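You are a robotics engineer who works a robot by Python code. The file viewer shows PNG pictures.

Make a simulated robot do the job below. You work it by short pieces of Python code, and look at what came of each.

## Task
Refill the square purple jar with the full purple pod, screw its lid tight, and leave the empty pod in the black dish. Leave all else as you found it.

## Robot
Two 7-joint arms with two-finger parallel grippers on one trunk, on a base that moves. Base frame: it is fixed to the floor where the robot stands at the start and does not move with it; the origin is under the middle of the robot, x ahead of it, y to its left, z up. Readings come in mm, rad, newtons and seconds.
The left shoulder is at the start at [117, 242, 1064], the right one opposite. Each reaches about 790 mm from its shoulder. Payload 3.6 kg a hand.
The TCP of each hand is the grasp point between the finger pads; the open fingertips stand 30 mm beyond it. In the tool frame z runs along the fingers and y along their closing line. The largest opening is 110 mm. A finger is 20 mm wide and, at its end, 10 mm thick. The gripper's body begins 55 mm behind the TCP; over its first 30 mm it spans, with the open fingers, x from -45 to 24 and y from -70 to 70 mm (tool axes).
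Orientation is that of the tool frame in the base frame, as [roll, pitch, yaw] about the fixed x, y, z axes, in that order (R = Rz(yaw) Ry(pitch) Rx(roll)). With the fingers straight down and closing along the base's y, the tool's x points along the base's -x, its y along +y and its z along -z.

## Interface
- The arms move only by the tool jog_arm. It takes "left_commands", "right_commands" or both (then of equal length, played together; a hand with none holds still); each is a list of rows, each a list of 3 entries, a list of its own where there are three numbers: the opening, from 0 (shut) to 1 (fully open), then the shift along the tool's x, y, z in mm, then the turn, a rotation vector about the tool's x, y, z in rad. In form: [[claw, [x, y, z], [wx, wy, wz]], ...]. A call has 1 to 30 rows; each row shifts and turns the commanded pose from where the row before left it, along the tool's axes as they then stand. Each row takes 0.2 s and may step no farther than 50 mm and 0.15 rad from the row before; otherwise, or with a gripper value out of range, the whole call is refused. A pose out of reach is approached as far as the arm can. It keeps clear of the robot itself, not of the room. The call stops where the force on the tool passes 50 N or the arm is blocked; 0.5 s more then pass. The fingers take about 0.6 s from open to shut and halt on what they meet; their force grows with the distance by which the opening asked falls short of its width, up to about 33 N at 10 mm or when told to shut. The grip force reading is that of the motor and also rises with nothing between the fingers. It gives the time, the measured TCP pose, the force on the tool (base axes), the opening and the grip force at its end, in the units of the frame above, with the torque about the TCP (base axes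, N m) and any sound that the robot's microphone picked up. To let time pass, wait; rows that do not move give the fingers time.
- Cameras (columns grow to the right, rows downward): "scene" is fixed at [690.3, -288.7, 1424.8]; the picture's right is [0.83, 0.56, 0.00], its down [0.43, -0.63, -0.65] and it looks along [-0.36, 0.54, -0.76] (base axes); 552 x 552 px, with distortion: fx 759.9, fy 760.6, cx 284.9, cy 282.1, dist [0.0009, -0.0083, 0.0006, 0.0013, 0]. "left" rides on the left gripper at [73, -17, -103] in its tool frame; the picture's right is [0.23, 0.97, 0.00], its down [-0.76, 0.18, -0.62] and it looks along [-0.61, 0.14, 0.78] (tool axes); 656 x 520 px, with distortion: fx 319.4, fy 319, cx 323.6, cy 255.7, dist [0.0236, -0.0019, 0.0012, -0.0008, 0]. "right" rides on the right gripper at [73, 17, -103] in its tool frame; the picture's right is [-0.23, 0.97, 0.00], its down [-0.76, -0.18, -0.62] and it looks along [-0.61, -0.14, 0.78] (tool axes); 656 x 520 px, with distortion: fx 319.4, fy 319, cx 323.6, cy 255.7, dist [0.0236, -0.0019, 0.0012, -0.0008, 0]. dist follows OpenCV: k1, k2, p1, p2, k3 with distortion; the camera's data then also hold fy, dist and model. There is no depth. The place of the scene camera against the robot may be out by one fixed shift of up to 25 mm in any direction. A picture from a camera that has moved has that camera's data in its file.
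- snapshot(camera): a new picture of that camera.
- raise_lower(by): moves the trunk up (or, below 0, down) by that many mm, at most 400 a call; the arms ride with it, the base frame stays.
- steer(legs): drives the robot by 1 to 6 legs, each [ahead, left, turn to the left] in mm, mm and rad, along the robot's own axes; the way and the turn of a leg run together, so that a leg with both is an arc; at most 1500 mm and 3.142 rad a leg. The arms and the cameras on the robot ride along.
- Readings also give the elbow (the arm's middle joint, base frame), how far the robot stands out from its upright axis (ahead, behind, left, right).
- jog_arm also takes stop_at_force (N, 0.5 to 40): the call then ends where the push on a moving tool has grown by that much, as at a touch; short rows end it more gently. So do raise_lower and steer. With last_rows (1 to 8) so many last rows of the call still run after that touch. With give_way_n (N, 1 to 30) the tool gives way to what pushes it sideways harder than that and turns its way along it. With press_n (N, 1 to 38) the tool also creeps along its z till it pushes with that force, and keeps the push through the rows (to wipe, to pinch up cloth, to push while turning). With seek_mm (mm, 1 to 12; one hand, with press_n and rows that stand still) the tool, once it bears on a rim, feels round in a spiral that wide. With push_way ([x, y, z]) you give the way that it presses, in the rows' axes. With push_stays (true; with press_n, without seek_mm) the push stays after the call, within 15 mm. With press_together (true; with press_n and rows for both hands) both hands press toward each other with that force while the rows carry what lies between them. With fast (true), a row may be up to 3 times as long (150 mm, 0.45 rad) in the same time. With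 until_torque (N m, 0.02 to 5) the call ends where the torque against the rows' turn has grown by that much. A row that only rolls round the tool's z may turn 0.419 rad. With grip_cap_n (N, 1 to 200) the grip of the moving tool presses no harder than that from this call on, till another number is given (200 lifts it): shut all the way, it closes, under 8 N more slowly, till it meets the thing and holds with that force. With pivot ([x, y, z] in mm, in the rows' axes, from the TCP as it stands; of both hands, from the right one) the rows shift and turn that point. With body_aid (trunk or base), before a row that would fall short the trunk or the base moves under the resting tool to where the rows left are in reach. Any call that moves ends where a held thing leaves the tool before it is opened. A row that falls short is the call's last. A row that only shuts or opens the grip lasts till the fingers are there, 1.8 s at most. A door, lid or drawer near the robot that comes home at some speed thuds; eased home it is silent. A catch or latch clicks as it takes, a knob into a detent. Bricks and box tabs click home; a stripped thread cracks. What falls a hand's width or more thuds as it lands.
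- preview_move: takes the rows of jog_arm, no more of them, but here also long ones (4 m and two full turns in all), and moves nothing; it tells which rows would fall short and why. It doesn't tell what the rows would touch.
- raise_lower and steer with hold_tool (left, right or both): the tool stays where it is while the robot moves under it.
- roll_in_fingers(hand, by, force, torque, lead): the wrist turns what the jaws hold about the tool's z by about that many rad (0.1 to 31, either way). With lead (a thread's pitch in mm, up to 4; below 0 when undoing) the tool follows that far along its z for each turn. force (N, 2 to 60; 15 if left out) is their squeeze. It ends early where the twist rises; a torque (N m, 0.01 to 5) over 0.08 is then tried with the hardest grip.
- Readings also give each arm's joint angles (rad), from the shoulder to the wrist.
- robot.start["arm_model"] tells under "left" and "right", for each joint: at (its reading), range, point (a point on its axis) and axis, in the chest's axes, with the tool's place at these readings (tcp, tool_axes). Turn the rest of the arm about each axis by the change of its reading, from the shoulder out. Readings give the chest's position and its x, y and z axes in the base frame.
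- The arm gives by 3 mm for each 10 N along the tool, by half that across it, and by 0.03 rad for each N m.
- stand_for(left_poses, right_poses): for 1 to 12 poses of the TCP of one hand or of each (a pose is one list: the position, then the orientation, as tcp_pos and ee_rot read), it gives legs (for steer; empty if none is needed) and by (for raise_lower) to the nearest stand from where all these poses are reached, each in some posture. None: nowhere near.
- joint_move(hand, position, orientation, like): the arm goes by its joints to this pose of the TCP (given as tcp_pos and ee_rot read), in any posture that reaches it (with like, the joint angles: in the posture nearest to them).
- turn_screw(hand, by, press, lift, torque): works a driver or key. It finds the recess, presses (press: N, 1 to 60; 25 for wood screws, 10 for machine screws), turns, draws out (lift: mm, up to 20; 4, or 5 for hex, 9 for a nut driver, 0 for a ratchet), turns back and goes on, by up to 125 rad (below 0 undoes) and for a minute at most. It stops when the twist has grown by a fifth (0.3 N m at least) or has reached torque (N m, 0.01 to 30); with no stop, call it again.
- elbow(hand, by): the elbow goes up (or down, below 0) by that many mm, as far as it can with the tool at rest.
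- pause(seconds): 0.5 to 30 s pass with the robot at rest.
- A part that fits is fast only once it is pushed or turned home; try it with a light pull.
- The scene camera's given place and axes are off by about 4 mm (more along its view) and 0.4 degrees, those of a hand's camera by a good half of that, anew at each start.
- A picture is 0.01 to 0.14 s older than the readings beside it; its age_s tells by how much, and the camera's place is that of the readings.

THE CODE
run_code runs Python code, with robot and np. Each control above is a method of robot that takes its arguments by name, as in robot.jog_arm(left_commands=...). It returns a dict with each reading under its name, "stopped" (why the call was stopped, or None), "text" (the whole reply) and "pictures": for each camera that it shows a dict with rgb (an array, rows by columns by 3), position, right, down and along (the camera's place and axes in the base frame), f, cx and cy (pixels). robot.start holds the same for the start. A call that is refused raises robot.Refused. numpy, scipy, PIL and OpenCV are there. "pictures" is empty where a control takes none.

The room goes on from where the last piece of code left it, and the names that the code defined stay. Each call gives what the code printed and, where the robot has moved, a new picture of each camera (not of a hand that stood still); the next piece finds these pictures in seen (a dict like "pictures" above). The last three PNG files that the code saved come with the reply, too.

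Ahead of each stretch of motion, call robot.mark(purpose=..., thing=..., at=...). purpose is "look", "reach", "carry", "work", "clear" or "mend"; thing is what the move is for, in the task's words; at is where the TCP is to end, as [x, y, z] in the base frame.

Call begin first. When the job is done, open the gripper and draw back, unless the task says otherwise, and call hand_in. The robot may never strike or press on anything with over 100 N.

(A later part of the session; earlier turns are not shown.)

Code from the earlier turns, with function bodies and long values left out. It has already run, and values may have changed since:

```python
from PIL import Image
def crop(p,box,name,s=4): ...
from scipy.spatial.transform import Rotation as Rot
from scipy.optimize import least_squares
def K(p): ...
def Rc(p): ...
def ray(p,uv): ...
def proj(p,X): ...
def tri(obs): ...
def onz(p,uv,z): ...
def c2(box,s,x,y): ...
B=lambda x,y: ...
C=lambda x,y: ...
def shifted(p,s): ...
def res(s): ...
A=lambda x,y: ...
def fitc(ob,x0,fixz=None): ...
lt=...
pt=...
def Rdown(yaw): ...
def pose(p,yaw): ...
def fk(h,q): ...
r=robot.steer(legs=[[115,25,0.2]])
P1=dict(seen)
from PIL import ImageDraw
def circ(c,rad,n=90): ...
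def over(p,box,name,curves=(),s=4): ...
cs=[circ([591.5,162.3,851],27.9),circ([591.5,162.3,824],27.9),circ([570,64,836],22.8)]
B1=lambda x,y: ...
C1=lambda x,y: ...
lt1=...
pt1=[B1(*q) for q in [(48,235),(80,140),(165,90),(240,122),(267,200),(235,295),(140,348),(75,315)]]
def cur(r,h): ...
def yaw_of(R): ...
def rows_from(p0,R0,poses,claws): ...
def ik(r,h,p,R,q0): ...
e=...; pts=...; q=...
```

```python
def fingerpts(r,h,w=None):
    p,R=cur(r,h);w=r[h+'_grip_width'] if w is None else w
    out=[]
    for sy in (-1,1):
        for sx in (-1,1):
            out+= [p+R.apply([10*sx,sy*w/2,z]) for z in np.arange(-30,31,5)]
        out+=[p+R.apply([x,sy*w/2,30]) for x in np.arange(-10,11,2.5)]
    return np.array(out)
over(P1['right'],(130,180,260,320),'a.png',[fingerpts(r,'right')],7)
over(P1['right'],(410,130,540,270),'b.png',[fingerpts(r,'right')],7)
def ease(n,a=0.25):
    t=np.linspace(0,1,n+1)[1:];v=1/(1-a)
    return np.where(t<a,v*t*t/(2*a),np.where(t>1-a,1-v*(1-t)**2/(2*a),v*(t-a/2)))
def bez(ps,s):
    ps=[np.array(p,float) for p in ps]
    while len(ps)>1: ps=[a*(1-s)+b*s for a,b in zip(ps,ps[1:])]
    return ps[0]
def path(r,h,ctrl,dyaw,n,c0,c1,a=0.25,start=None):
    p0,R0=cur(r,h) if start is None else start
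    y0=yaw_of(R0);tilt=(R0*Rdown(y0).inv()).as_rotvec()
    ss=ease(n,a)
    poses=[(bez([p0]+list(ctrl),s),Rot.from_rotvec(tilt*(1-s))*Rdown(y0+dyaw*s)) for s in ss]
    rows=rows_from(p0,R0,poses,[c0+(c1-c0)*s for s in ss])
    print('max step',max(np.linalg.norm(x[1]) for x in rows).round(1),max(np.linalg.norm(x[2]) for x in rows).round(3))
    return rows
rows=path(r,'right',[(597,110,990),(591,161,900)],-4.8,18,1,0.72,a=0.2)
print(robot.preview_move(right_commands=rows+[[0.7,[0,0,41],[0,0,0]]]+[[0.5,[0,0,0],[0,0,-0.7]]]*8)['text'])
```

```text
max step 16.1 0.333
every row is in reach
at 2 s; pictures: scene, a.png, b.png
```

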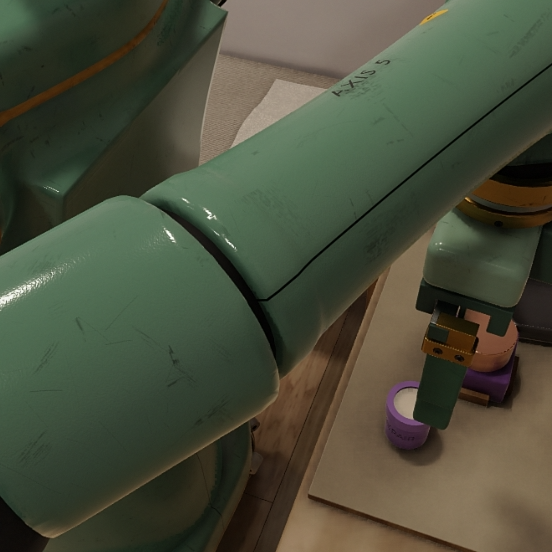

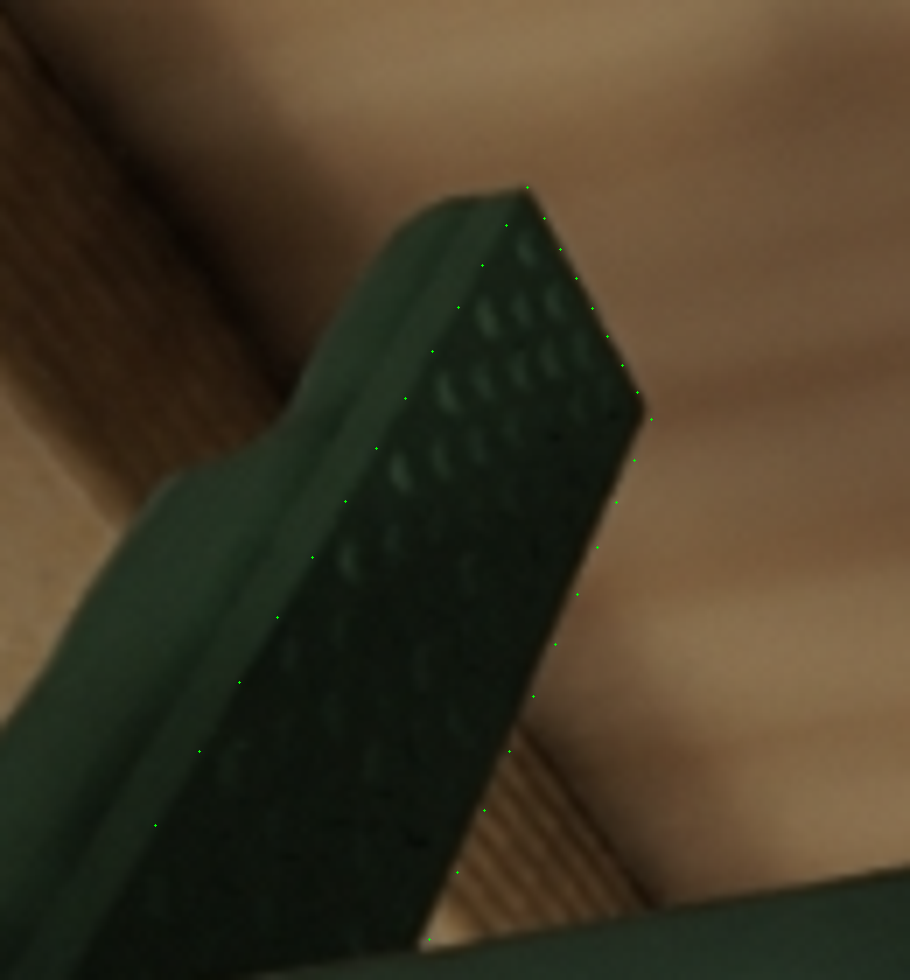

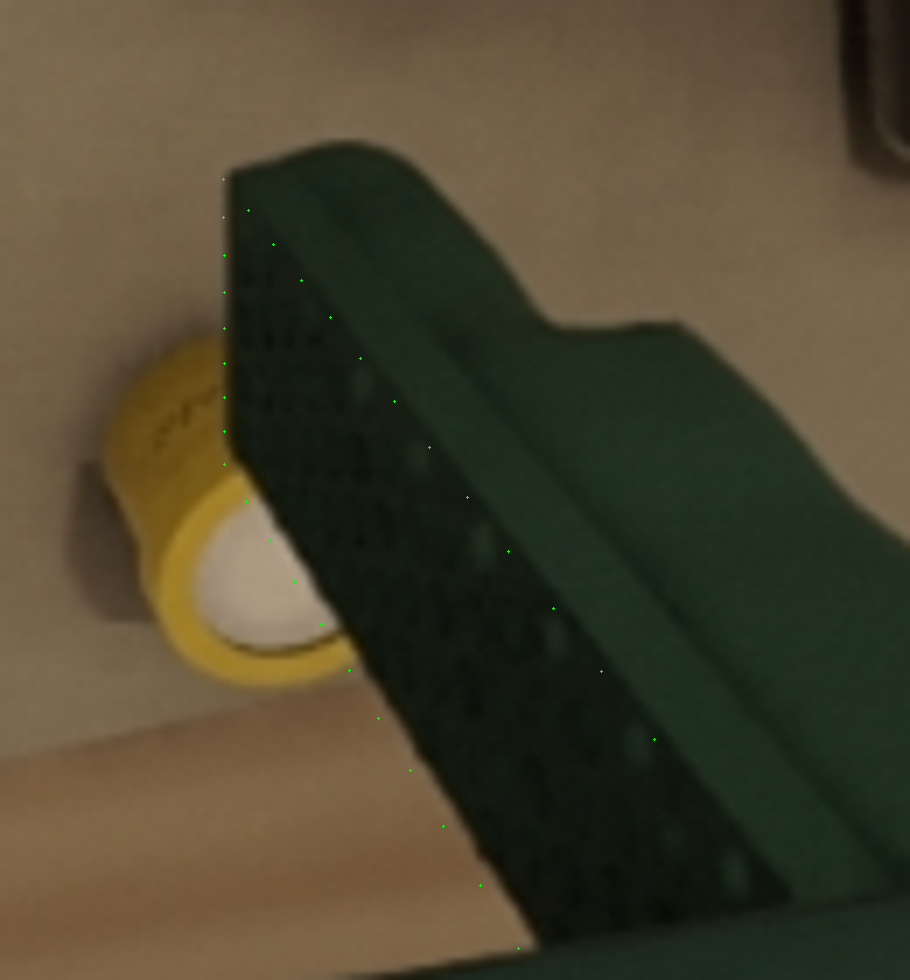

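```python
robot.mark(purpose="reach",thing="lid of the square purple jar",at=[591,161,860])
r=robot.jog_arm(right_commands=rows,fast=True);print(r['text'])
```

```text
time: 6.4
left_tcp_pos: [480.6, 328.9, 975.1]
left_ee_rot: [-3.141, -0.003, -2.938]
left_wrist_force: [0.4, -0.3, 0.5]
left_moment: [-0.02, -0.03, -0.03]
left_grip_width: 110.0
left_grip_force: 0.0
left_joint angles: [2.115, 0.949, -1.499, 2.213, 2.594, -2.108, 2.012]
left_elbow: [323.6, 565.1, 1120.1]
right_tcp_pos: [589.4, 160.4, 901.3]
right_ee_rot: [-3.142, 0.003, -1.455]
right_wrist_force: [0.5, 0.7, 0.2]
right_moment: [0.01, 0.0, -0.01]
right_grip_width: 79.1
right_grip_force: 0.0
right_joint angles: [1.822, 0.134, -1.45, 1.588, -2.3, 2.077, 2.403]
right_elbow: [586.6, -124.5, 1058.2]
right joints allow a turn about the tool's z of: [0.873, -5.585]
trunk travel left (down, up): [-182.0, 581.0]
robot x, y, heading: [110.0, 37.2, 0.202]
stands out: [554.0, 297.0, 542.0, 312.0]
chest position: [207.1, 54.5, 1068.0]
chest axes: [[0.9422, 0.1924, -0.2744], [-0.2001, 0.9798, -0.0001], [0.2689, 0.055, 0.9616]]
at 6 s; pictures: scene, right
```

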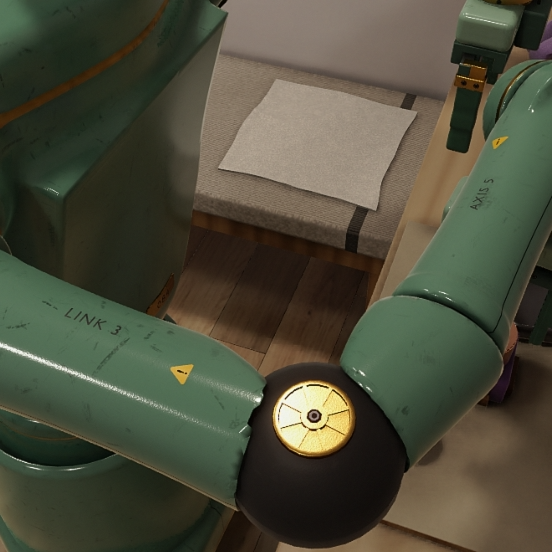

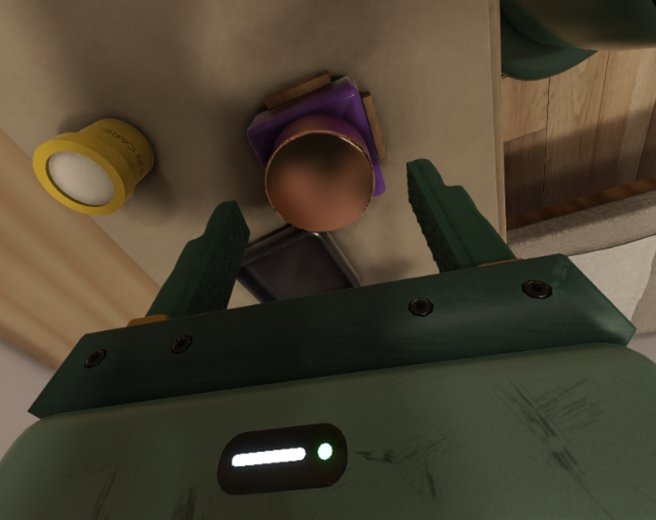

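```python
P2={'right':robot.snapshot(camera='right')['pictures']['right'],'left':robot.snapshot(camera='left')['pictures']['left']}
cs=[circ([591,161,852.3],28.4),circ([591,161,824],28.4)]
over(P2['right'],(230,60,410,250),'a.png',cs,6)
over(P2['left'],(0,0,280,280),'b.png',cs+[fingerpts(r,'right')],4)
print(P2['right']['position'])
```

```text
[ 582.3   86.  1002.7]
at 6 s; pictures: a.png, b.png
```

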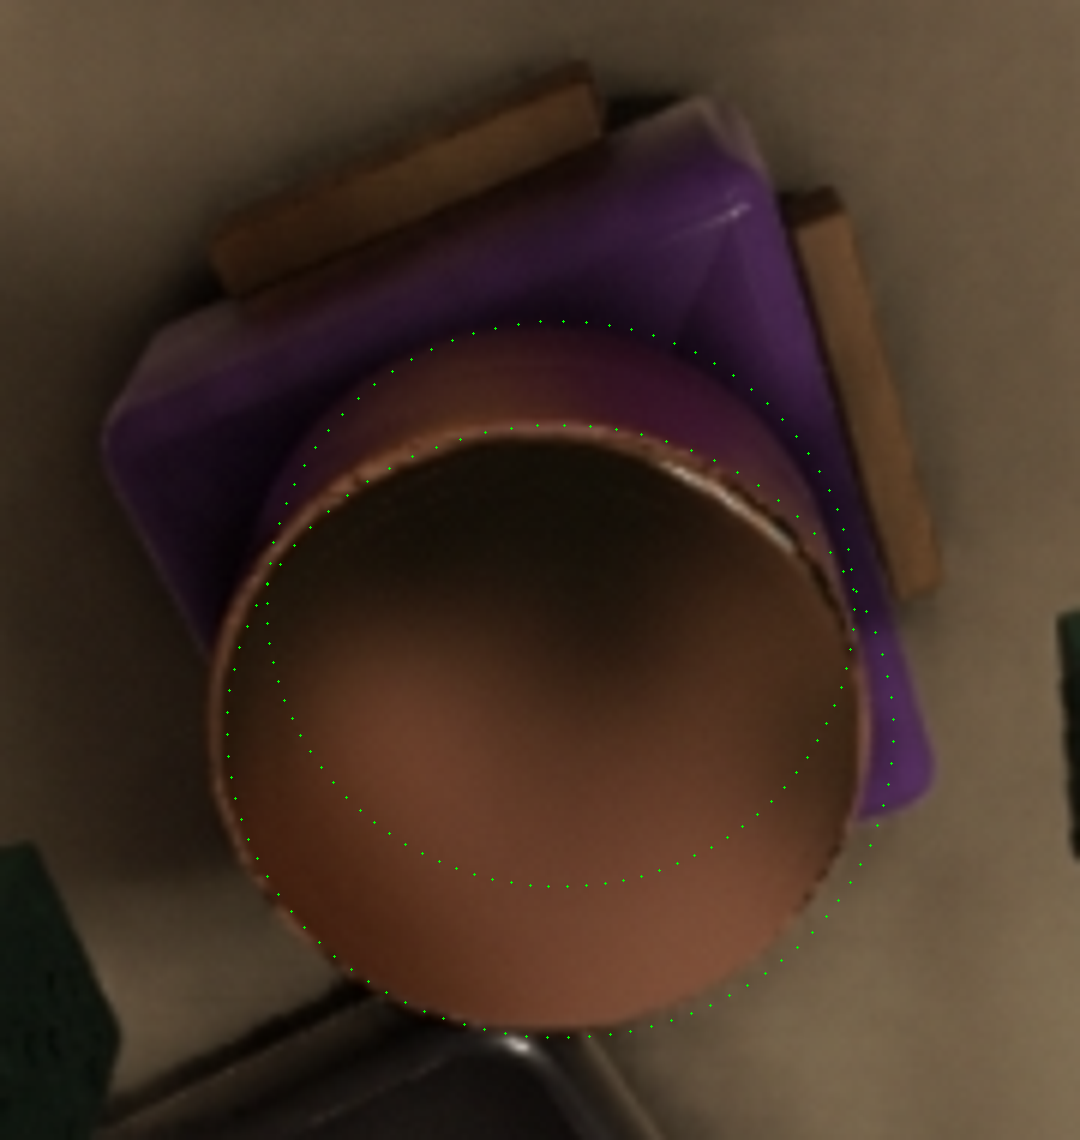

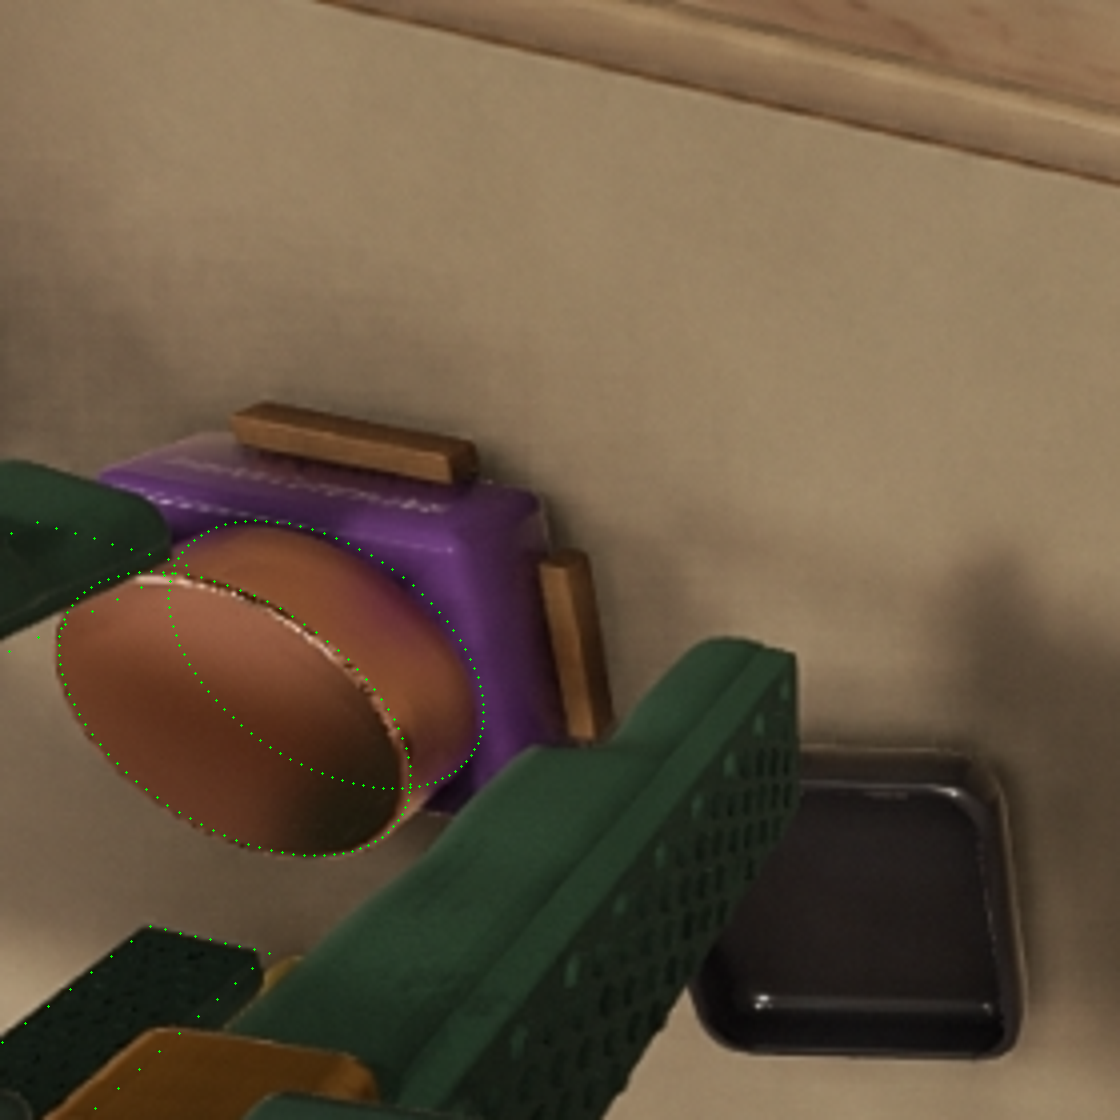

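```python
B2=lambda x,y:(P2['right'],c2((230,60),6,x,y))
C2=lambda x,y:(P2['left'],c2((0,0),4,x,y))
lt2=[B2(*q) for q in [(208,720),(240,590),(360,468),(550,421),(700,461),(820,565),(869,730),(820,890),(700,992),(540,1032),(380,992),(250,870)]]
lt2l=[C2(*q) for q in [(56,650),(85,592),(150,575),(250,600),(350,675),(410,770),(390,832),(315,856),(190,820),(95,735)]]
print(fitc(lt2,[590,160,850,28],852),fitc(lt2,[590,160,850,28],850),fitc(lt2+lt2l,[590,160,850,28]),fitc(lt2+lt1[:10],[590,160,850,28]))
print('jar corners',tri([B2(740,208),C2(110,480)]),tri([B2(915,785),C2(450,548)]))
```

```text
(array([ 592.7,  160.3, -197.1,   28.2]), np.float64(0.15)) (array([ 592.9,  161.3, -197.4,   28.6]), np.float64(0.16)) (array([592.6, 160.4, 851.6,  28.2]), np.float64(1.08)) (array([593.2, 166.3, 840.3,  30.2]), np.float64(1.13))
jar corners (array([570.5, 124.9, 822.9]), [1.4, 1.4]) (array([556.3, 181.5, 823.3]), [0.5, 0.5])
at 6 s; pictures: none, as the robot has not moved
```

```python
def brief(r,h):
    print('t',r['time'],'stopped:',r['stopped']);print('\n'.join(l for l in r['text'].split('\n') if not l.startswith(('left' if h=='right' else 'right','chest','stands','trunk','robot x','time'))))
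robot.mark(purpose="reach",thing="lid of the square purple jar",at=[592.5,160.5,860])
rows=path(r,'right',[(592.5,160.5,885),(592.5,160.5,860)],0,5,0.72,0.64)+[[0,[0,0,0],[0,0,0]]]
r=robot.jog_arm(right_commands=rows);brief(r,'right')
```

```text
max step 11.9 0.001
t 9.3 stopped: None
right_tcp_pos: [591.3, 160.5, 859.3]
right_ee_rot: [3.141, -0.01, -1.454]
right_wrist_force: [-0.2, 0.5, -1.4]
right_moment: [0.01, 0.0, 0.01]
right_grip_width: 56.7
right_grip_force: 33.0
right_joint angles: [1.749, 0.131, -1.492, 1.578, -2.342, 2.018, 2.423]
right_elbow: [581.9, -129.2, 1036.1]
right joints allow a turn about the tool's z of: [0.873, -5.585]
at 9 s; pictures: scene, right
```

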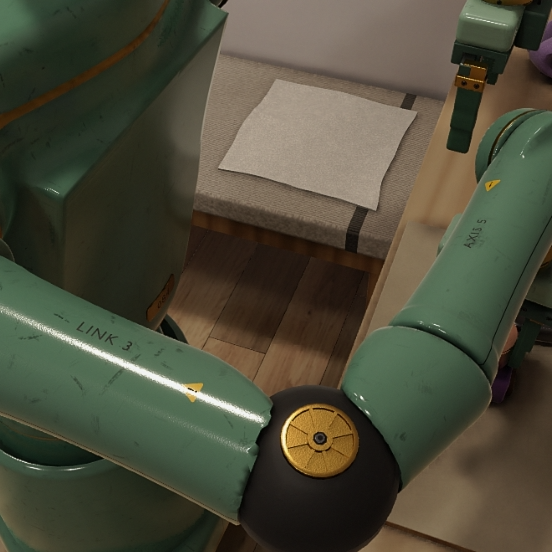

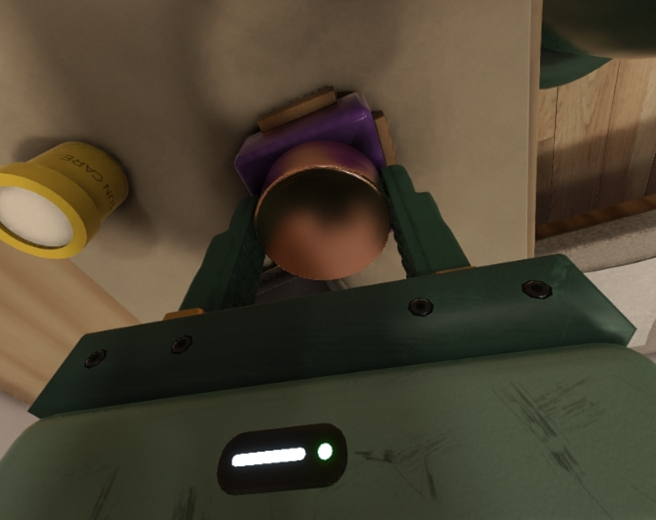

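```python
G0=r;PG=dict(seen)
robot.mark(purpose="work",thing="lid of the square purple jar",at=[592,160.5,863])
rows=[[0,[0,0,0],[0,0,-a]] for a in [0.06,0.1,0.14,0.2,0.25,0.3,0.3,0.3,0.25]]
r=robot.jog_arm(right_commands=rows,press_n=3);brief(r,'right')
pl=robot.snapshot(camera='left')['pictures']['left'];over(pl,(0,40,280,280),'a.png',[],3)
```

```text
t 11.6 stopped: None
right_tcp_pos: [591.4, 161.8, 861.1]
right_ee_rot: [-3.14, -0.007, 0.448]
right_wrist_force: [2.0, 6.3, 2.2]
right_moment: [0.26, 0.0, -0.02]
right_grip_width: 56.7
right_grip_force: 33.2
right_joint angles: [1.927, 0.129, -1.702, 1.58, -2.033, 1.737, 0.661]
right_elbow: [580.2, -128.7, 1082.9]
right joints allow a turn about the tool's z of: [2.793, -3.665]
at 12 s; pictures: scene, right, a.png
```

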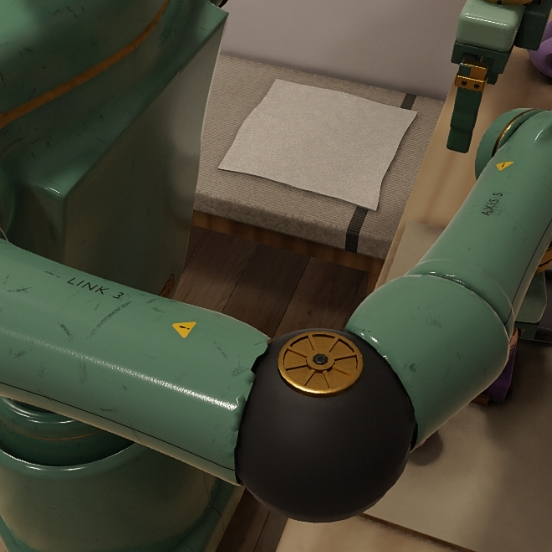

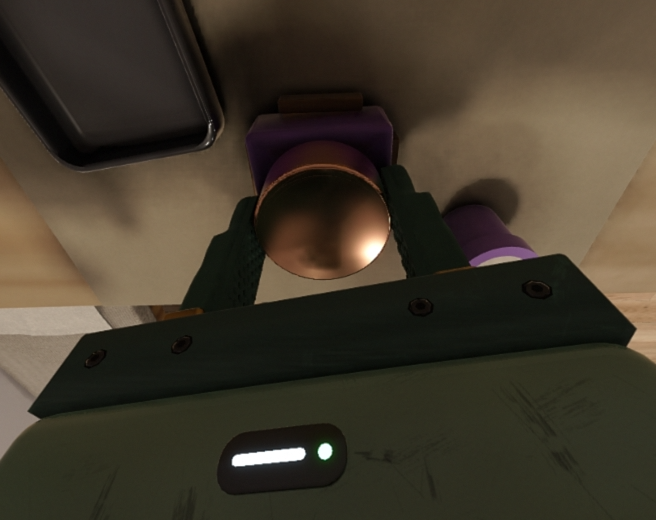

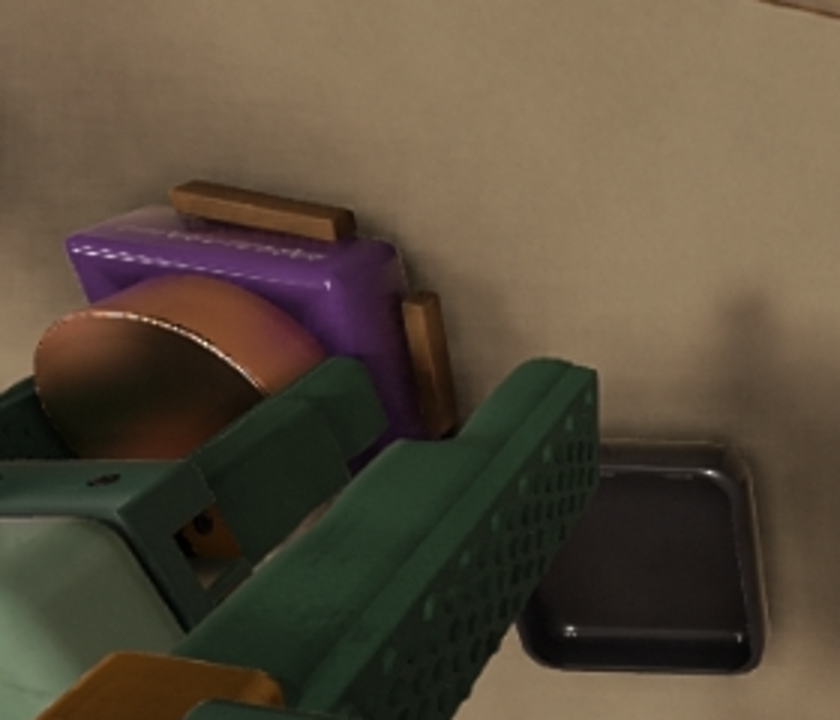

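```python
p,R=cur(r,'right')
d=R.inv().apply([0.5,1.2,0]).tolist()
rows=[[0,d,[0,0,-0.14]]]+[[0,[0,0,0],[0,0,-a]] for a in [0.25]+[0.33]*9+[0.2]]
print(sum(x[2][2] for x in rows))
r=robot.jog_arm(right_commands=rows,press_n=3);brief(r,'right')
pl=robot.snapshot(camera='left')['pictures']['left'];over(pl,(0,40,280,280),'a.png',[],3)
```

```text
-3.56
t 14.5 stopped: None
right_tcp_pos: [590.3, 160.8, 861.8]
right_ee_rot: [3.14, -0.005, -2.277]
right_wrist_force: [-3.8, -1.4, 3.3]
right_moment: [-0.07, 0.02, 0.01]
right_grip_width: 56.7
right_grip_force: 33.1
right_joint angles: [2.115, 0.08, -1.927, 1.574, -1.717, 1.487, -2.836]
right_elbow: [571.6, -115.6, 1135.7]
right joints allow a turn about the tool's z of: [6.283, -0.175]
at 14 s; pictures: scene, right, a.png
```

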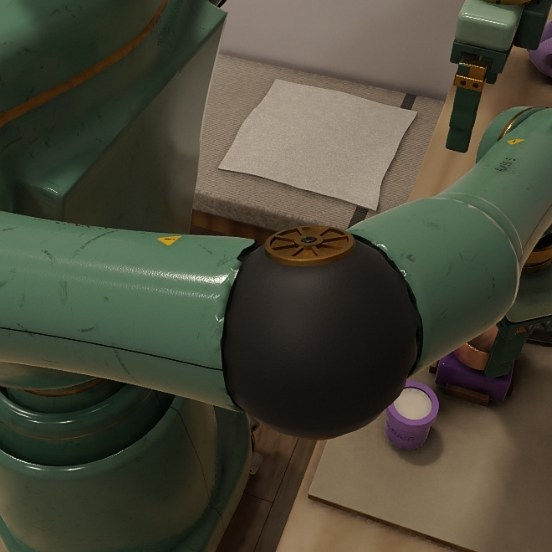

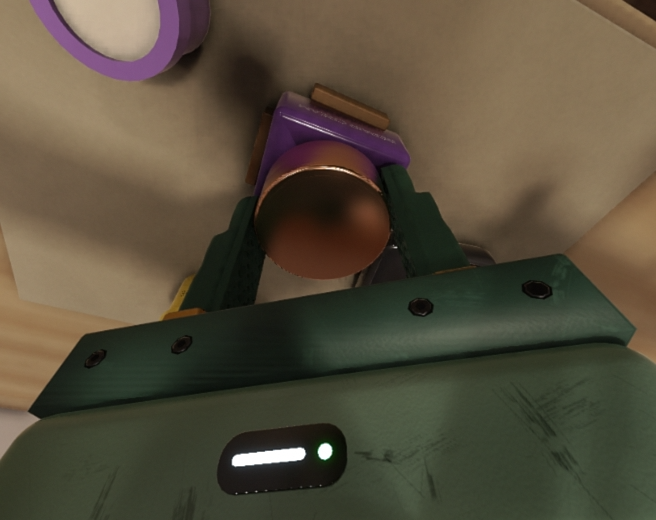

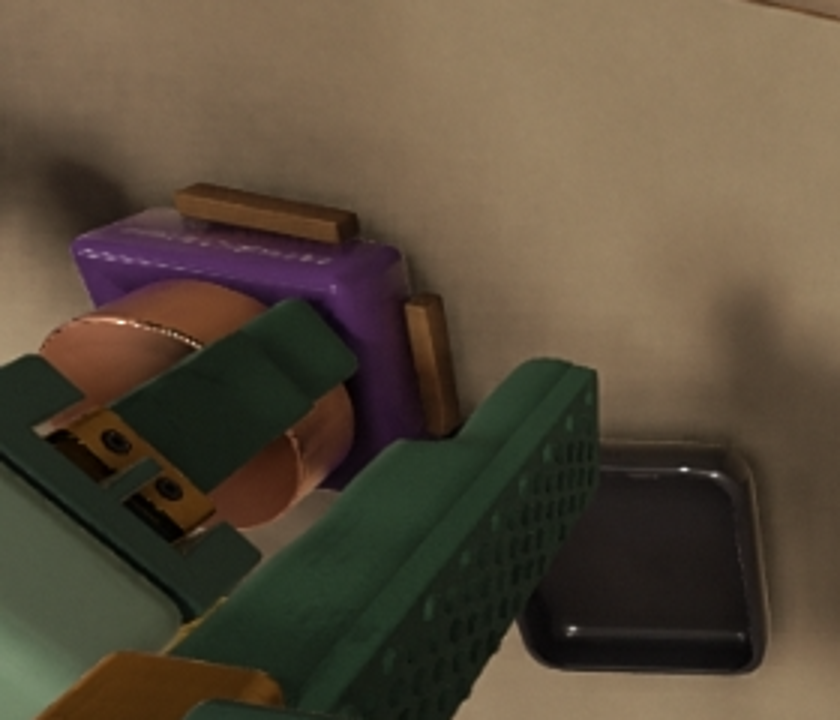

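```python
G1=r;PG1=dict(seen);pl0=pl
robot.mark(purpose="work",thing="lid of the square purple jar",at=[590.3,160.8,868])
rows=[[0,[0,0,-a],[0,0,0]] for a in [2,2.5,2.5,0,0]]
r=robot.jog_arm(right_commands=rows);brief(r,'right')
pl=robot.snapshot(camera='left')['pictures']['left']
def side(ps,box,name,s=4):
    ims=[Image.fromarray(np.asarray(p['rgb']).astype(np.uint8)).crop(box) for p in ps]
    W=Image.new('RGB',(sum(i.width for i in ims),ims[0].height));x=0
    for i in ims:W.paste(i,(x,0));x+=i.width
    W.resize((W.width*s,W.height*s),Image.BICUBIC).save(name)
side([pl0,pl],(0,80,170,230),'a.png');side([PG1['scene'],r['pictures']['scene']],(410,310,540,430),'b.png',5)
```

```text
t 15.5 stopped: None
right_tcp_pos: [593.3, 161.4, 864.5]
right_ee_rot: [3.135, -0.012, -2.279]
right_wrist_force: [-2.8, -0.2, -5.4]
right_mean force: [-3.0, -0.24, -5.15]
right_moment: [0.03, 0.23, -0.02]
right_grip_width: 56.7
right_grip_force: 32.8
right_joint angles: [2.117, 0.082, -1.923, 1.567, -1.709, 1.492, -2.845]
right_elbow: [571.6, -115.6, 1135.7]
right joints allow a turn about the tool's z of: [6.283, -0.175]
Traceback (most recent call last):
  File "code17", line 12, in <module>
    side([pl0,pl],(0,80,170,230),'a.png');side([PG1['scene'],r['pictures']['scene']],(410,310,540,430),'b.png',5)
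                                                             ~~~~~~~~~~~~~^^^^^^^^^
KeyError: 'scene'
at 16 s; pictures: scene, a.png
```

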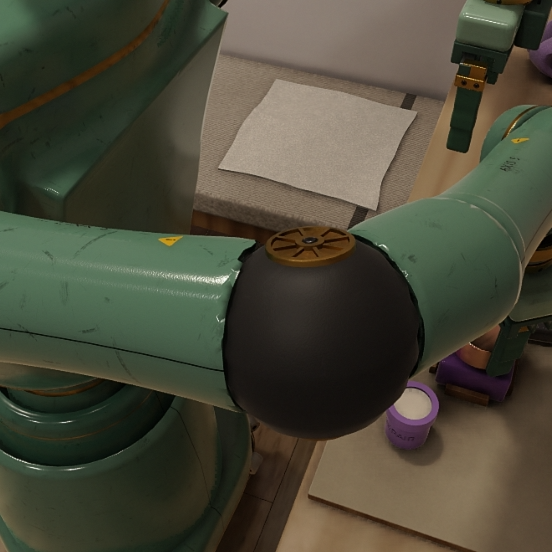

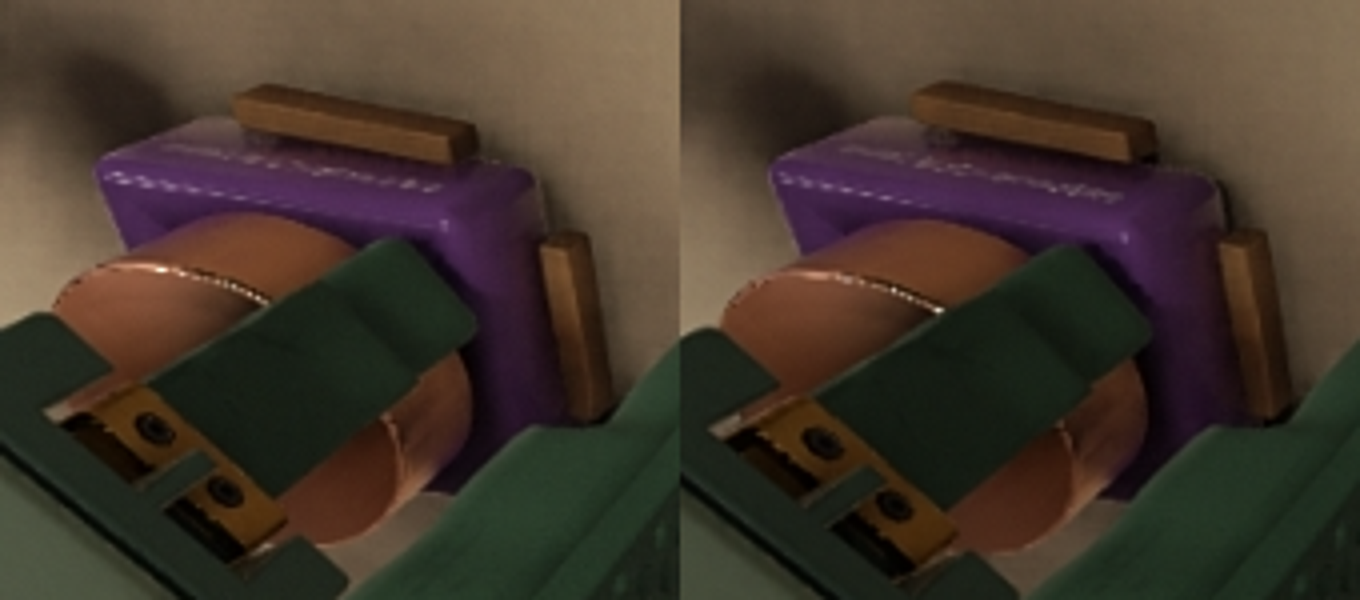

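```python
snap=lambda c:robot.snapshot(camera=c)['pictures'][c]
pr=snap('right')
side([PG1['right'],pr],(235,70,425,290),'a.png',4);side([PG1['scene'],seen['scene']],(410,310,540,430),'b.png',5)
```

```text
at 16 s; pictures: a.png, b.png
```

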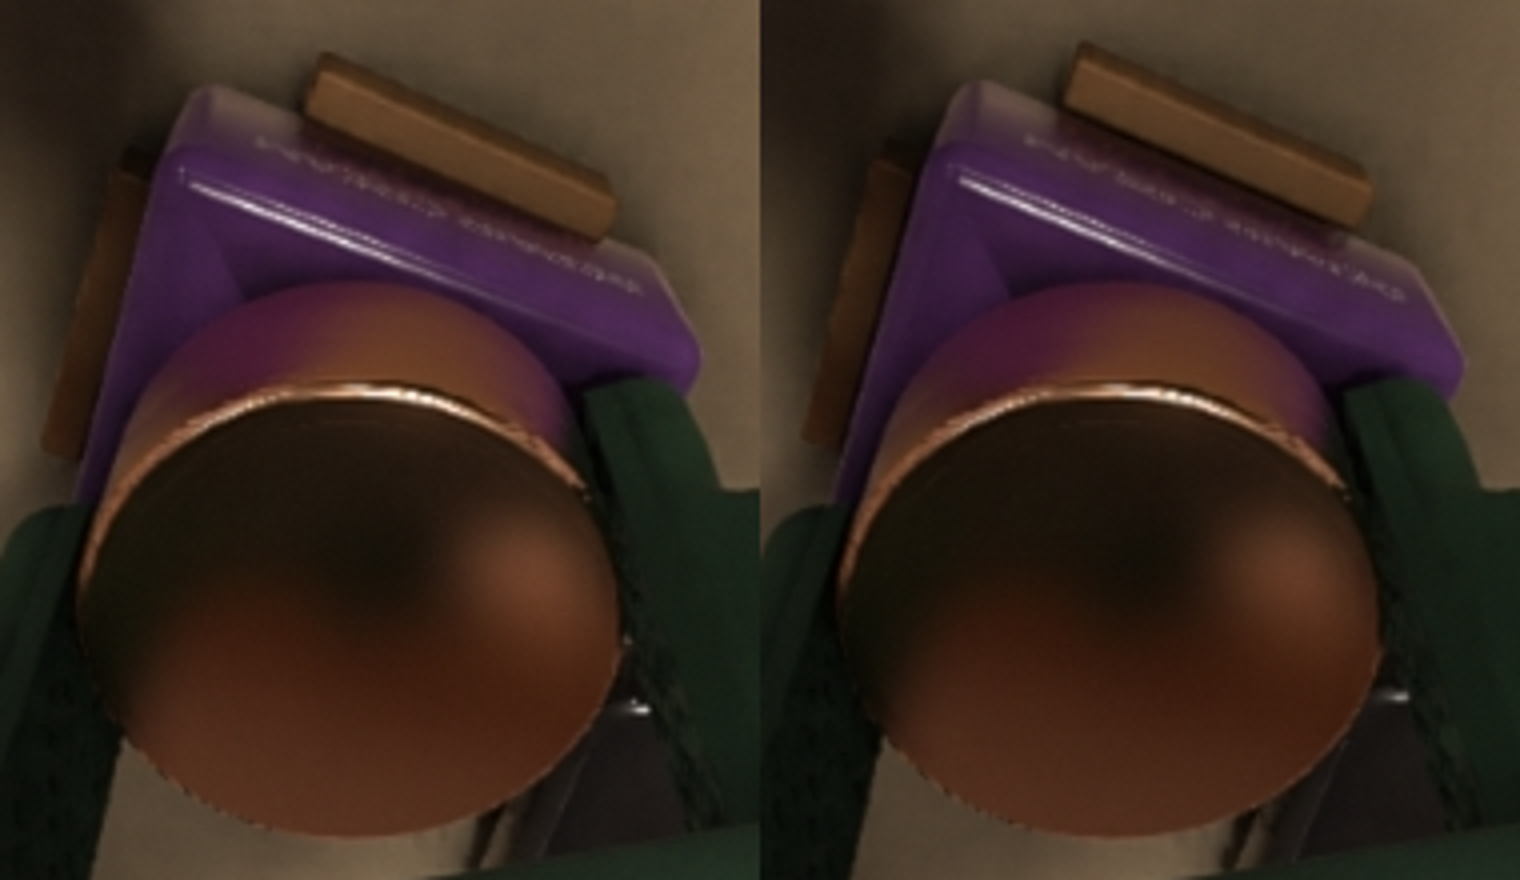

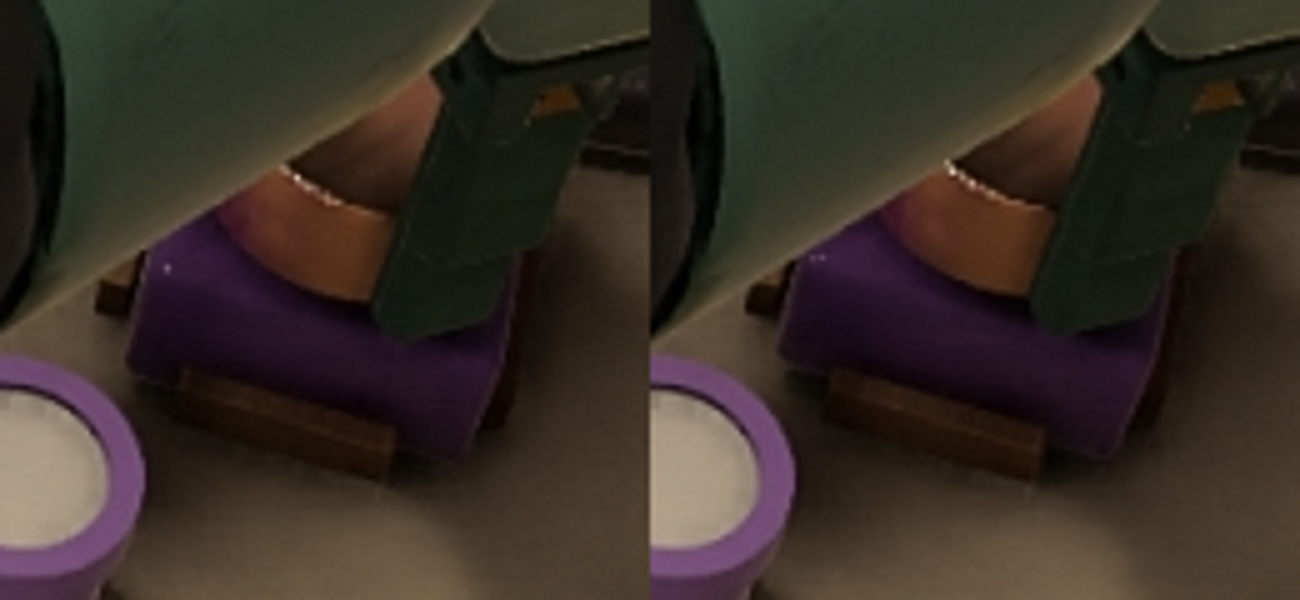

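```python
def fitr(ob,x0,rad):
    def rr(x):
        out=[]
        for p,uv in ob:
            o,d=ray(p,uv);X=o+d*(x[2]-o[2])/d[2];out.append(np.hypot(X[0]-x[0],X[1]-x[1])-rad)
        return out
    f=least_squares(rr,x0);return f.x.round(1),np.abs(f.fun).max().round(2)
Bx=lambda x,y:(pr,c2((235,70),4,x-760,y))
c,e=fitr([Bx(*q) for q in [(836,600),(880,475),(1000,395),(1120,379),(1270,425),(1365,530),(1380,620),(1330,745),(1120,837),(950,780),(865,695)]],[592,161,856],28.3)
p,R=cur(r,'right');print('lid top in tool',R.inv().apply(c-p).round(1),e,c)
robot.mark(purpose="work",thing="lid of the square purple jar",at=[591.5,161.2,862])
Z=[0,0,0]
rows=[[0,[0,0,3],Z],[0,[0,0,2.5],Z],[0.62,Z,Z]]+[[0.62,Z,[0,0,a]] for a in [0.25]+[0.41]*8+[0.27]]+[[0,Z,Z]]
r=robot.jog_arm(right_commands=rows);brief(r,'right')
```

```text
lid top in tool [-0.4  1.5 10.2] 1.08 [592.3 162.6 854.3]
t 19.6 stopped: None
right_tcp_pos: [592.1, 162.6, 861.3]
right_ee_rot: [3.139, 0.003, 0.206]
right_wrist_force: [1.4, 2.9, 2.3]
right_moment: [-0.01, -0.04, -0.02]
right_grip_width: 56.7
right_grip_force: 32.6
right_joint angles: [1.951, 0.12, -1.724, 1.569, -1.993, 1.723, 0.904]
right_elbow: [580.7, -121.3, 1089.2]
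right joints allow a turn about the tool's z of: [2.443, -3.84]
at 20 s; pictures: scene, right
```

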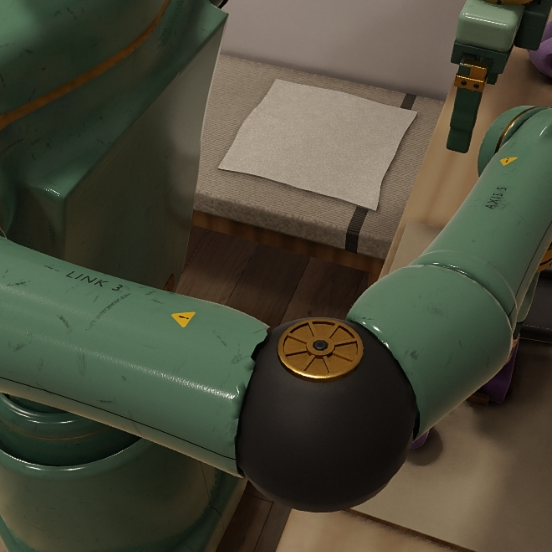

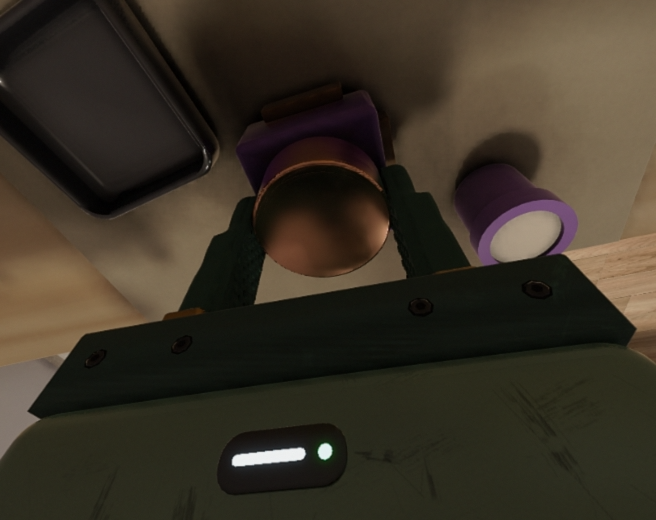

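```python
G2=r
robot.mark(purpose="work",thing="lid of the square purple jar",at=[592,161.5,871])
rows=[[0,Z,[0,0,-a]] for a in [0.2]+[0.33]*10+[0.2]]
r=robot.jog_arm(right_commands=rows,press_n=2);brief(r,'right');G3=r
pr0=snap('right');ps0=snap('scene')
r=robot.jog_arm(right_commands=[[0,[0,0,-a],Z] for a in [2.5,3,3]]);brief(r,'right')
pr=snap('right');ps=snap('scene')
side([pr0,pr],(235,70,425,290),'a.png',4);side([ps0,ps],(410,310,540,430),'b.png',5)
```

```text
t 22.6 stopped: None
right_tcp_pos: [592.2, 162.3, 862.8]
right_ee_rot: [3.136, -0.002, -2.376]
right_wrist_force: [-1.0, 1.8, 3.1]
right_moment: [0.03, -0.03, -0.05]
right_grip_width: 56.7
right_grip_force: 32.9
right_joint angles: [2.126, 0.08, -1.93, 1.574, -1.702, 1.475, -2.74]
right_elbow: [570.0, -118.0, 1140.1]
right joints allow a turn about the tool's z of: [6.283, -0.175]
t 23.7 stopped: None
right_tcp_pos: [591.9, 163.2, 871.9]
right_ee_rot: [3.139, -0.004, -2.378]
right_wrist_force: [-0.8, -0.9, -4.8]
right_moment: [-0.06, 0.05, 0.0]
right_grip_width: 56.7
right_grip_force: 33.0
right_joint angles: [2.143, 0.079, -1.923, 1.571, -1.693, 1.492, -2.747]
right_elbow: [571.4, -114.8, 1145.1]
right joints allow a turn about the tool's z of: [6.283, -0.175]
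at 24 s; pictures: scene, right, a.png, b.png
```

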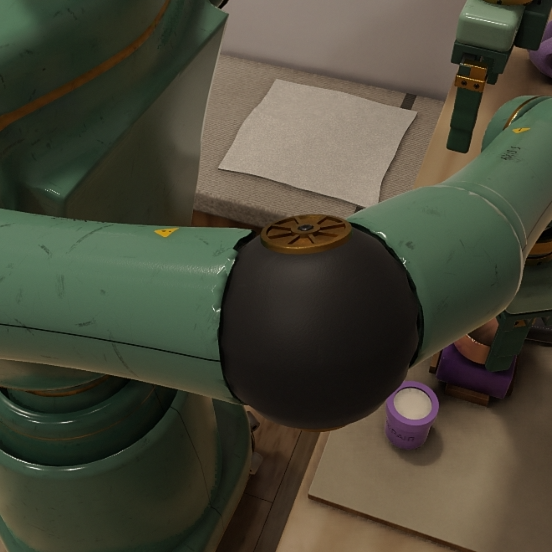

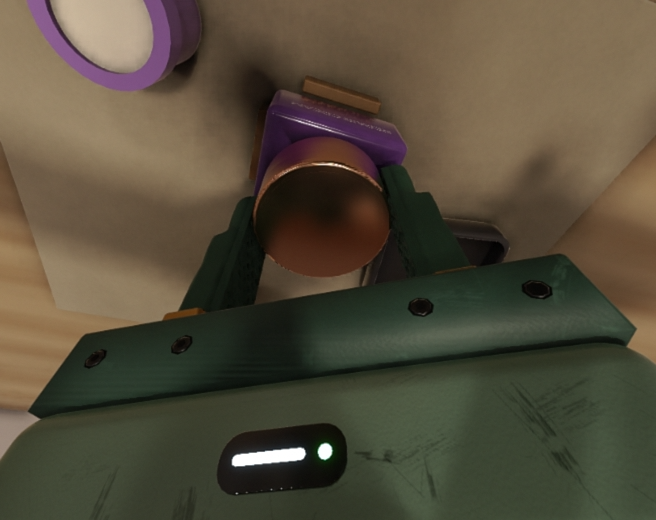

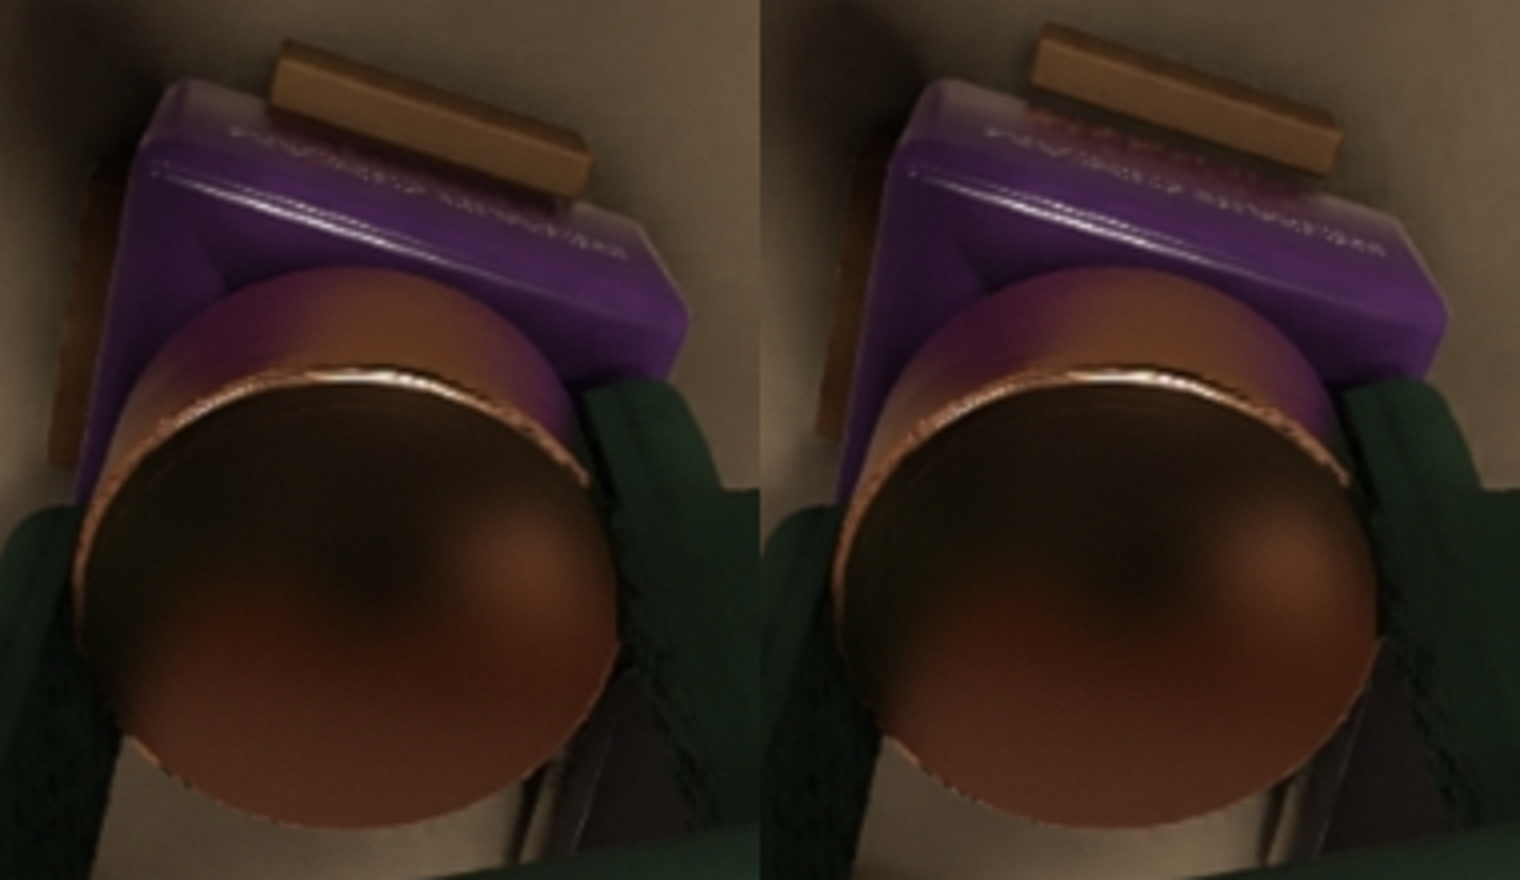

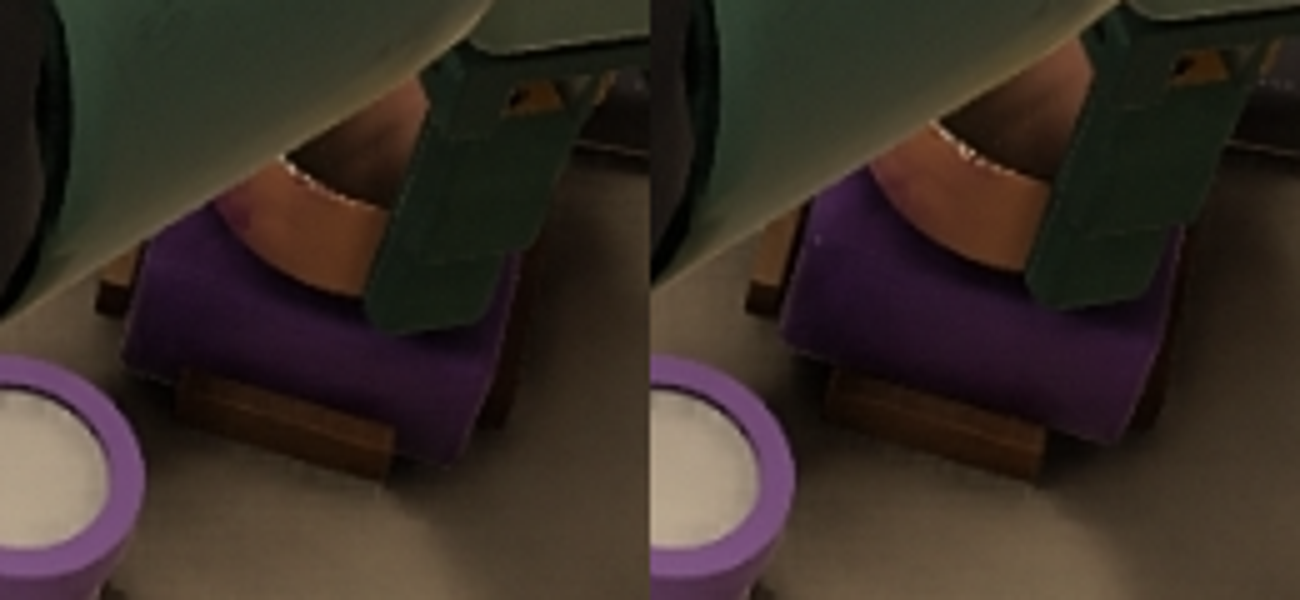

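```python
robot.mark(purpose="work",thing="lid of the square purple jar",at=[592,162,863.5])
p,R=cur(r,'right');d=R.inv().apply([0,-0.9,-4]).tolist()
r=robot.jog_arm(right_commands=[[0,d,Z],[0,[0,0,2.3],Z],[0,[0,0,1.5],Z]]);brief(r,'right')
if -2.5<r['right_wrist_force'][2]<8 and r['right_tcp_pos'][2]<865.5:
    rows=[[0.62,Z,Z]]+[[0.62,Z,[0,0,a]] for a in [0.25]+[0.41]*12+[0.25]]+[[0,Z,Z]]
    r=robot.jog_arm(right_commands=rows);brief(r,'right');G4=r
```

```text
t 24.5 stopped: None
right_tcp_pos: [592.6, 162.4, 863.9]
right_ee_rot: [3.138, -0.003, -2.381]
right_wrist_force: [-1.1, -1.5, -0.7]
right_moment: [0.08, 0.03, 0.01]
right_grip_width: 56.7
right_grip_force: 32.8
right_joint angles: [2.128, 0.08, -1.932, 1.574, -1.702, 1.478, -2.737]
right_elbow: [573.0, -116.1, 1137.3]
right joints allow a turn about the tool's z of: [6.283, -0.175]
t 29.1 stopped: None
right_tcp_pos: [593.1, 162.4, 862.3]
right_ee_rot: [3.135, -0.004, -1.514]
right_wrist_force: [-1.1, -0.8, -0.3]
right_moment: [-0.02, 0.02, 0.03]
right_grip_width: 56.8
right_grip_force: 32.9
right_joint angles: [1.857, 0.131, -1.606, 1.567, -2.152, 1.869, 2.557]
right_elbow: [579.9, -127.4, 1064.4]
right joints allow a turn about the tool's z of: [0.873, -5.585]
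at 29 s; pictures: scene, right
```

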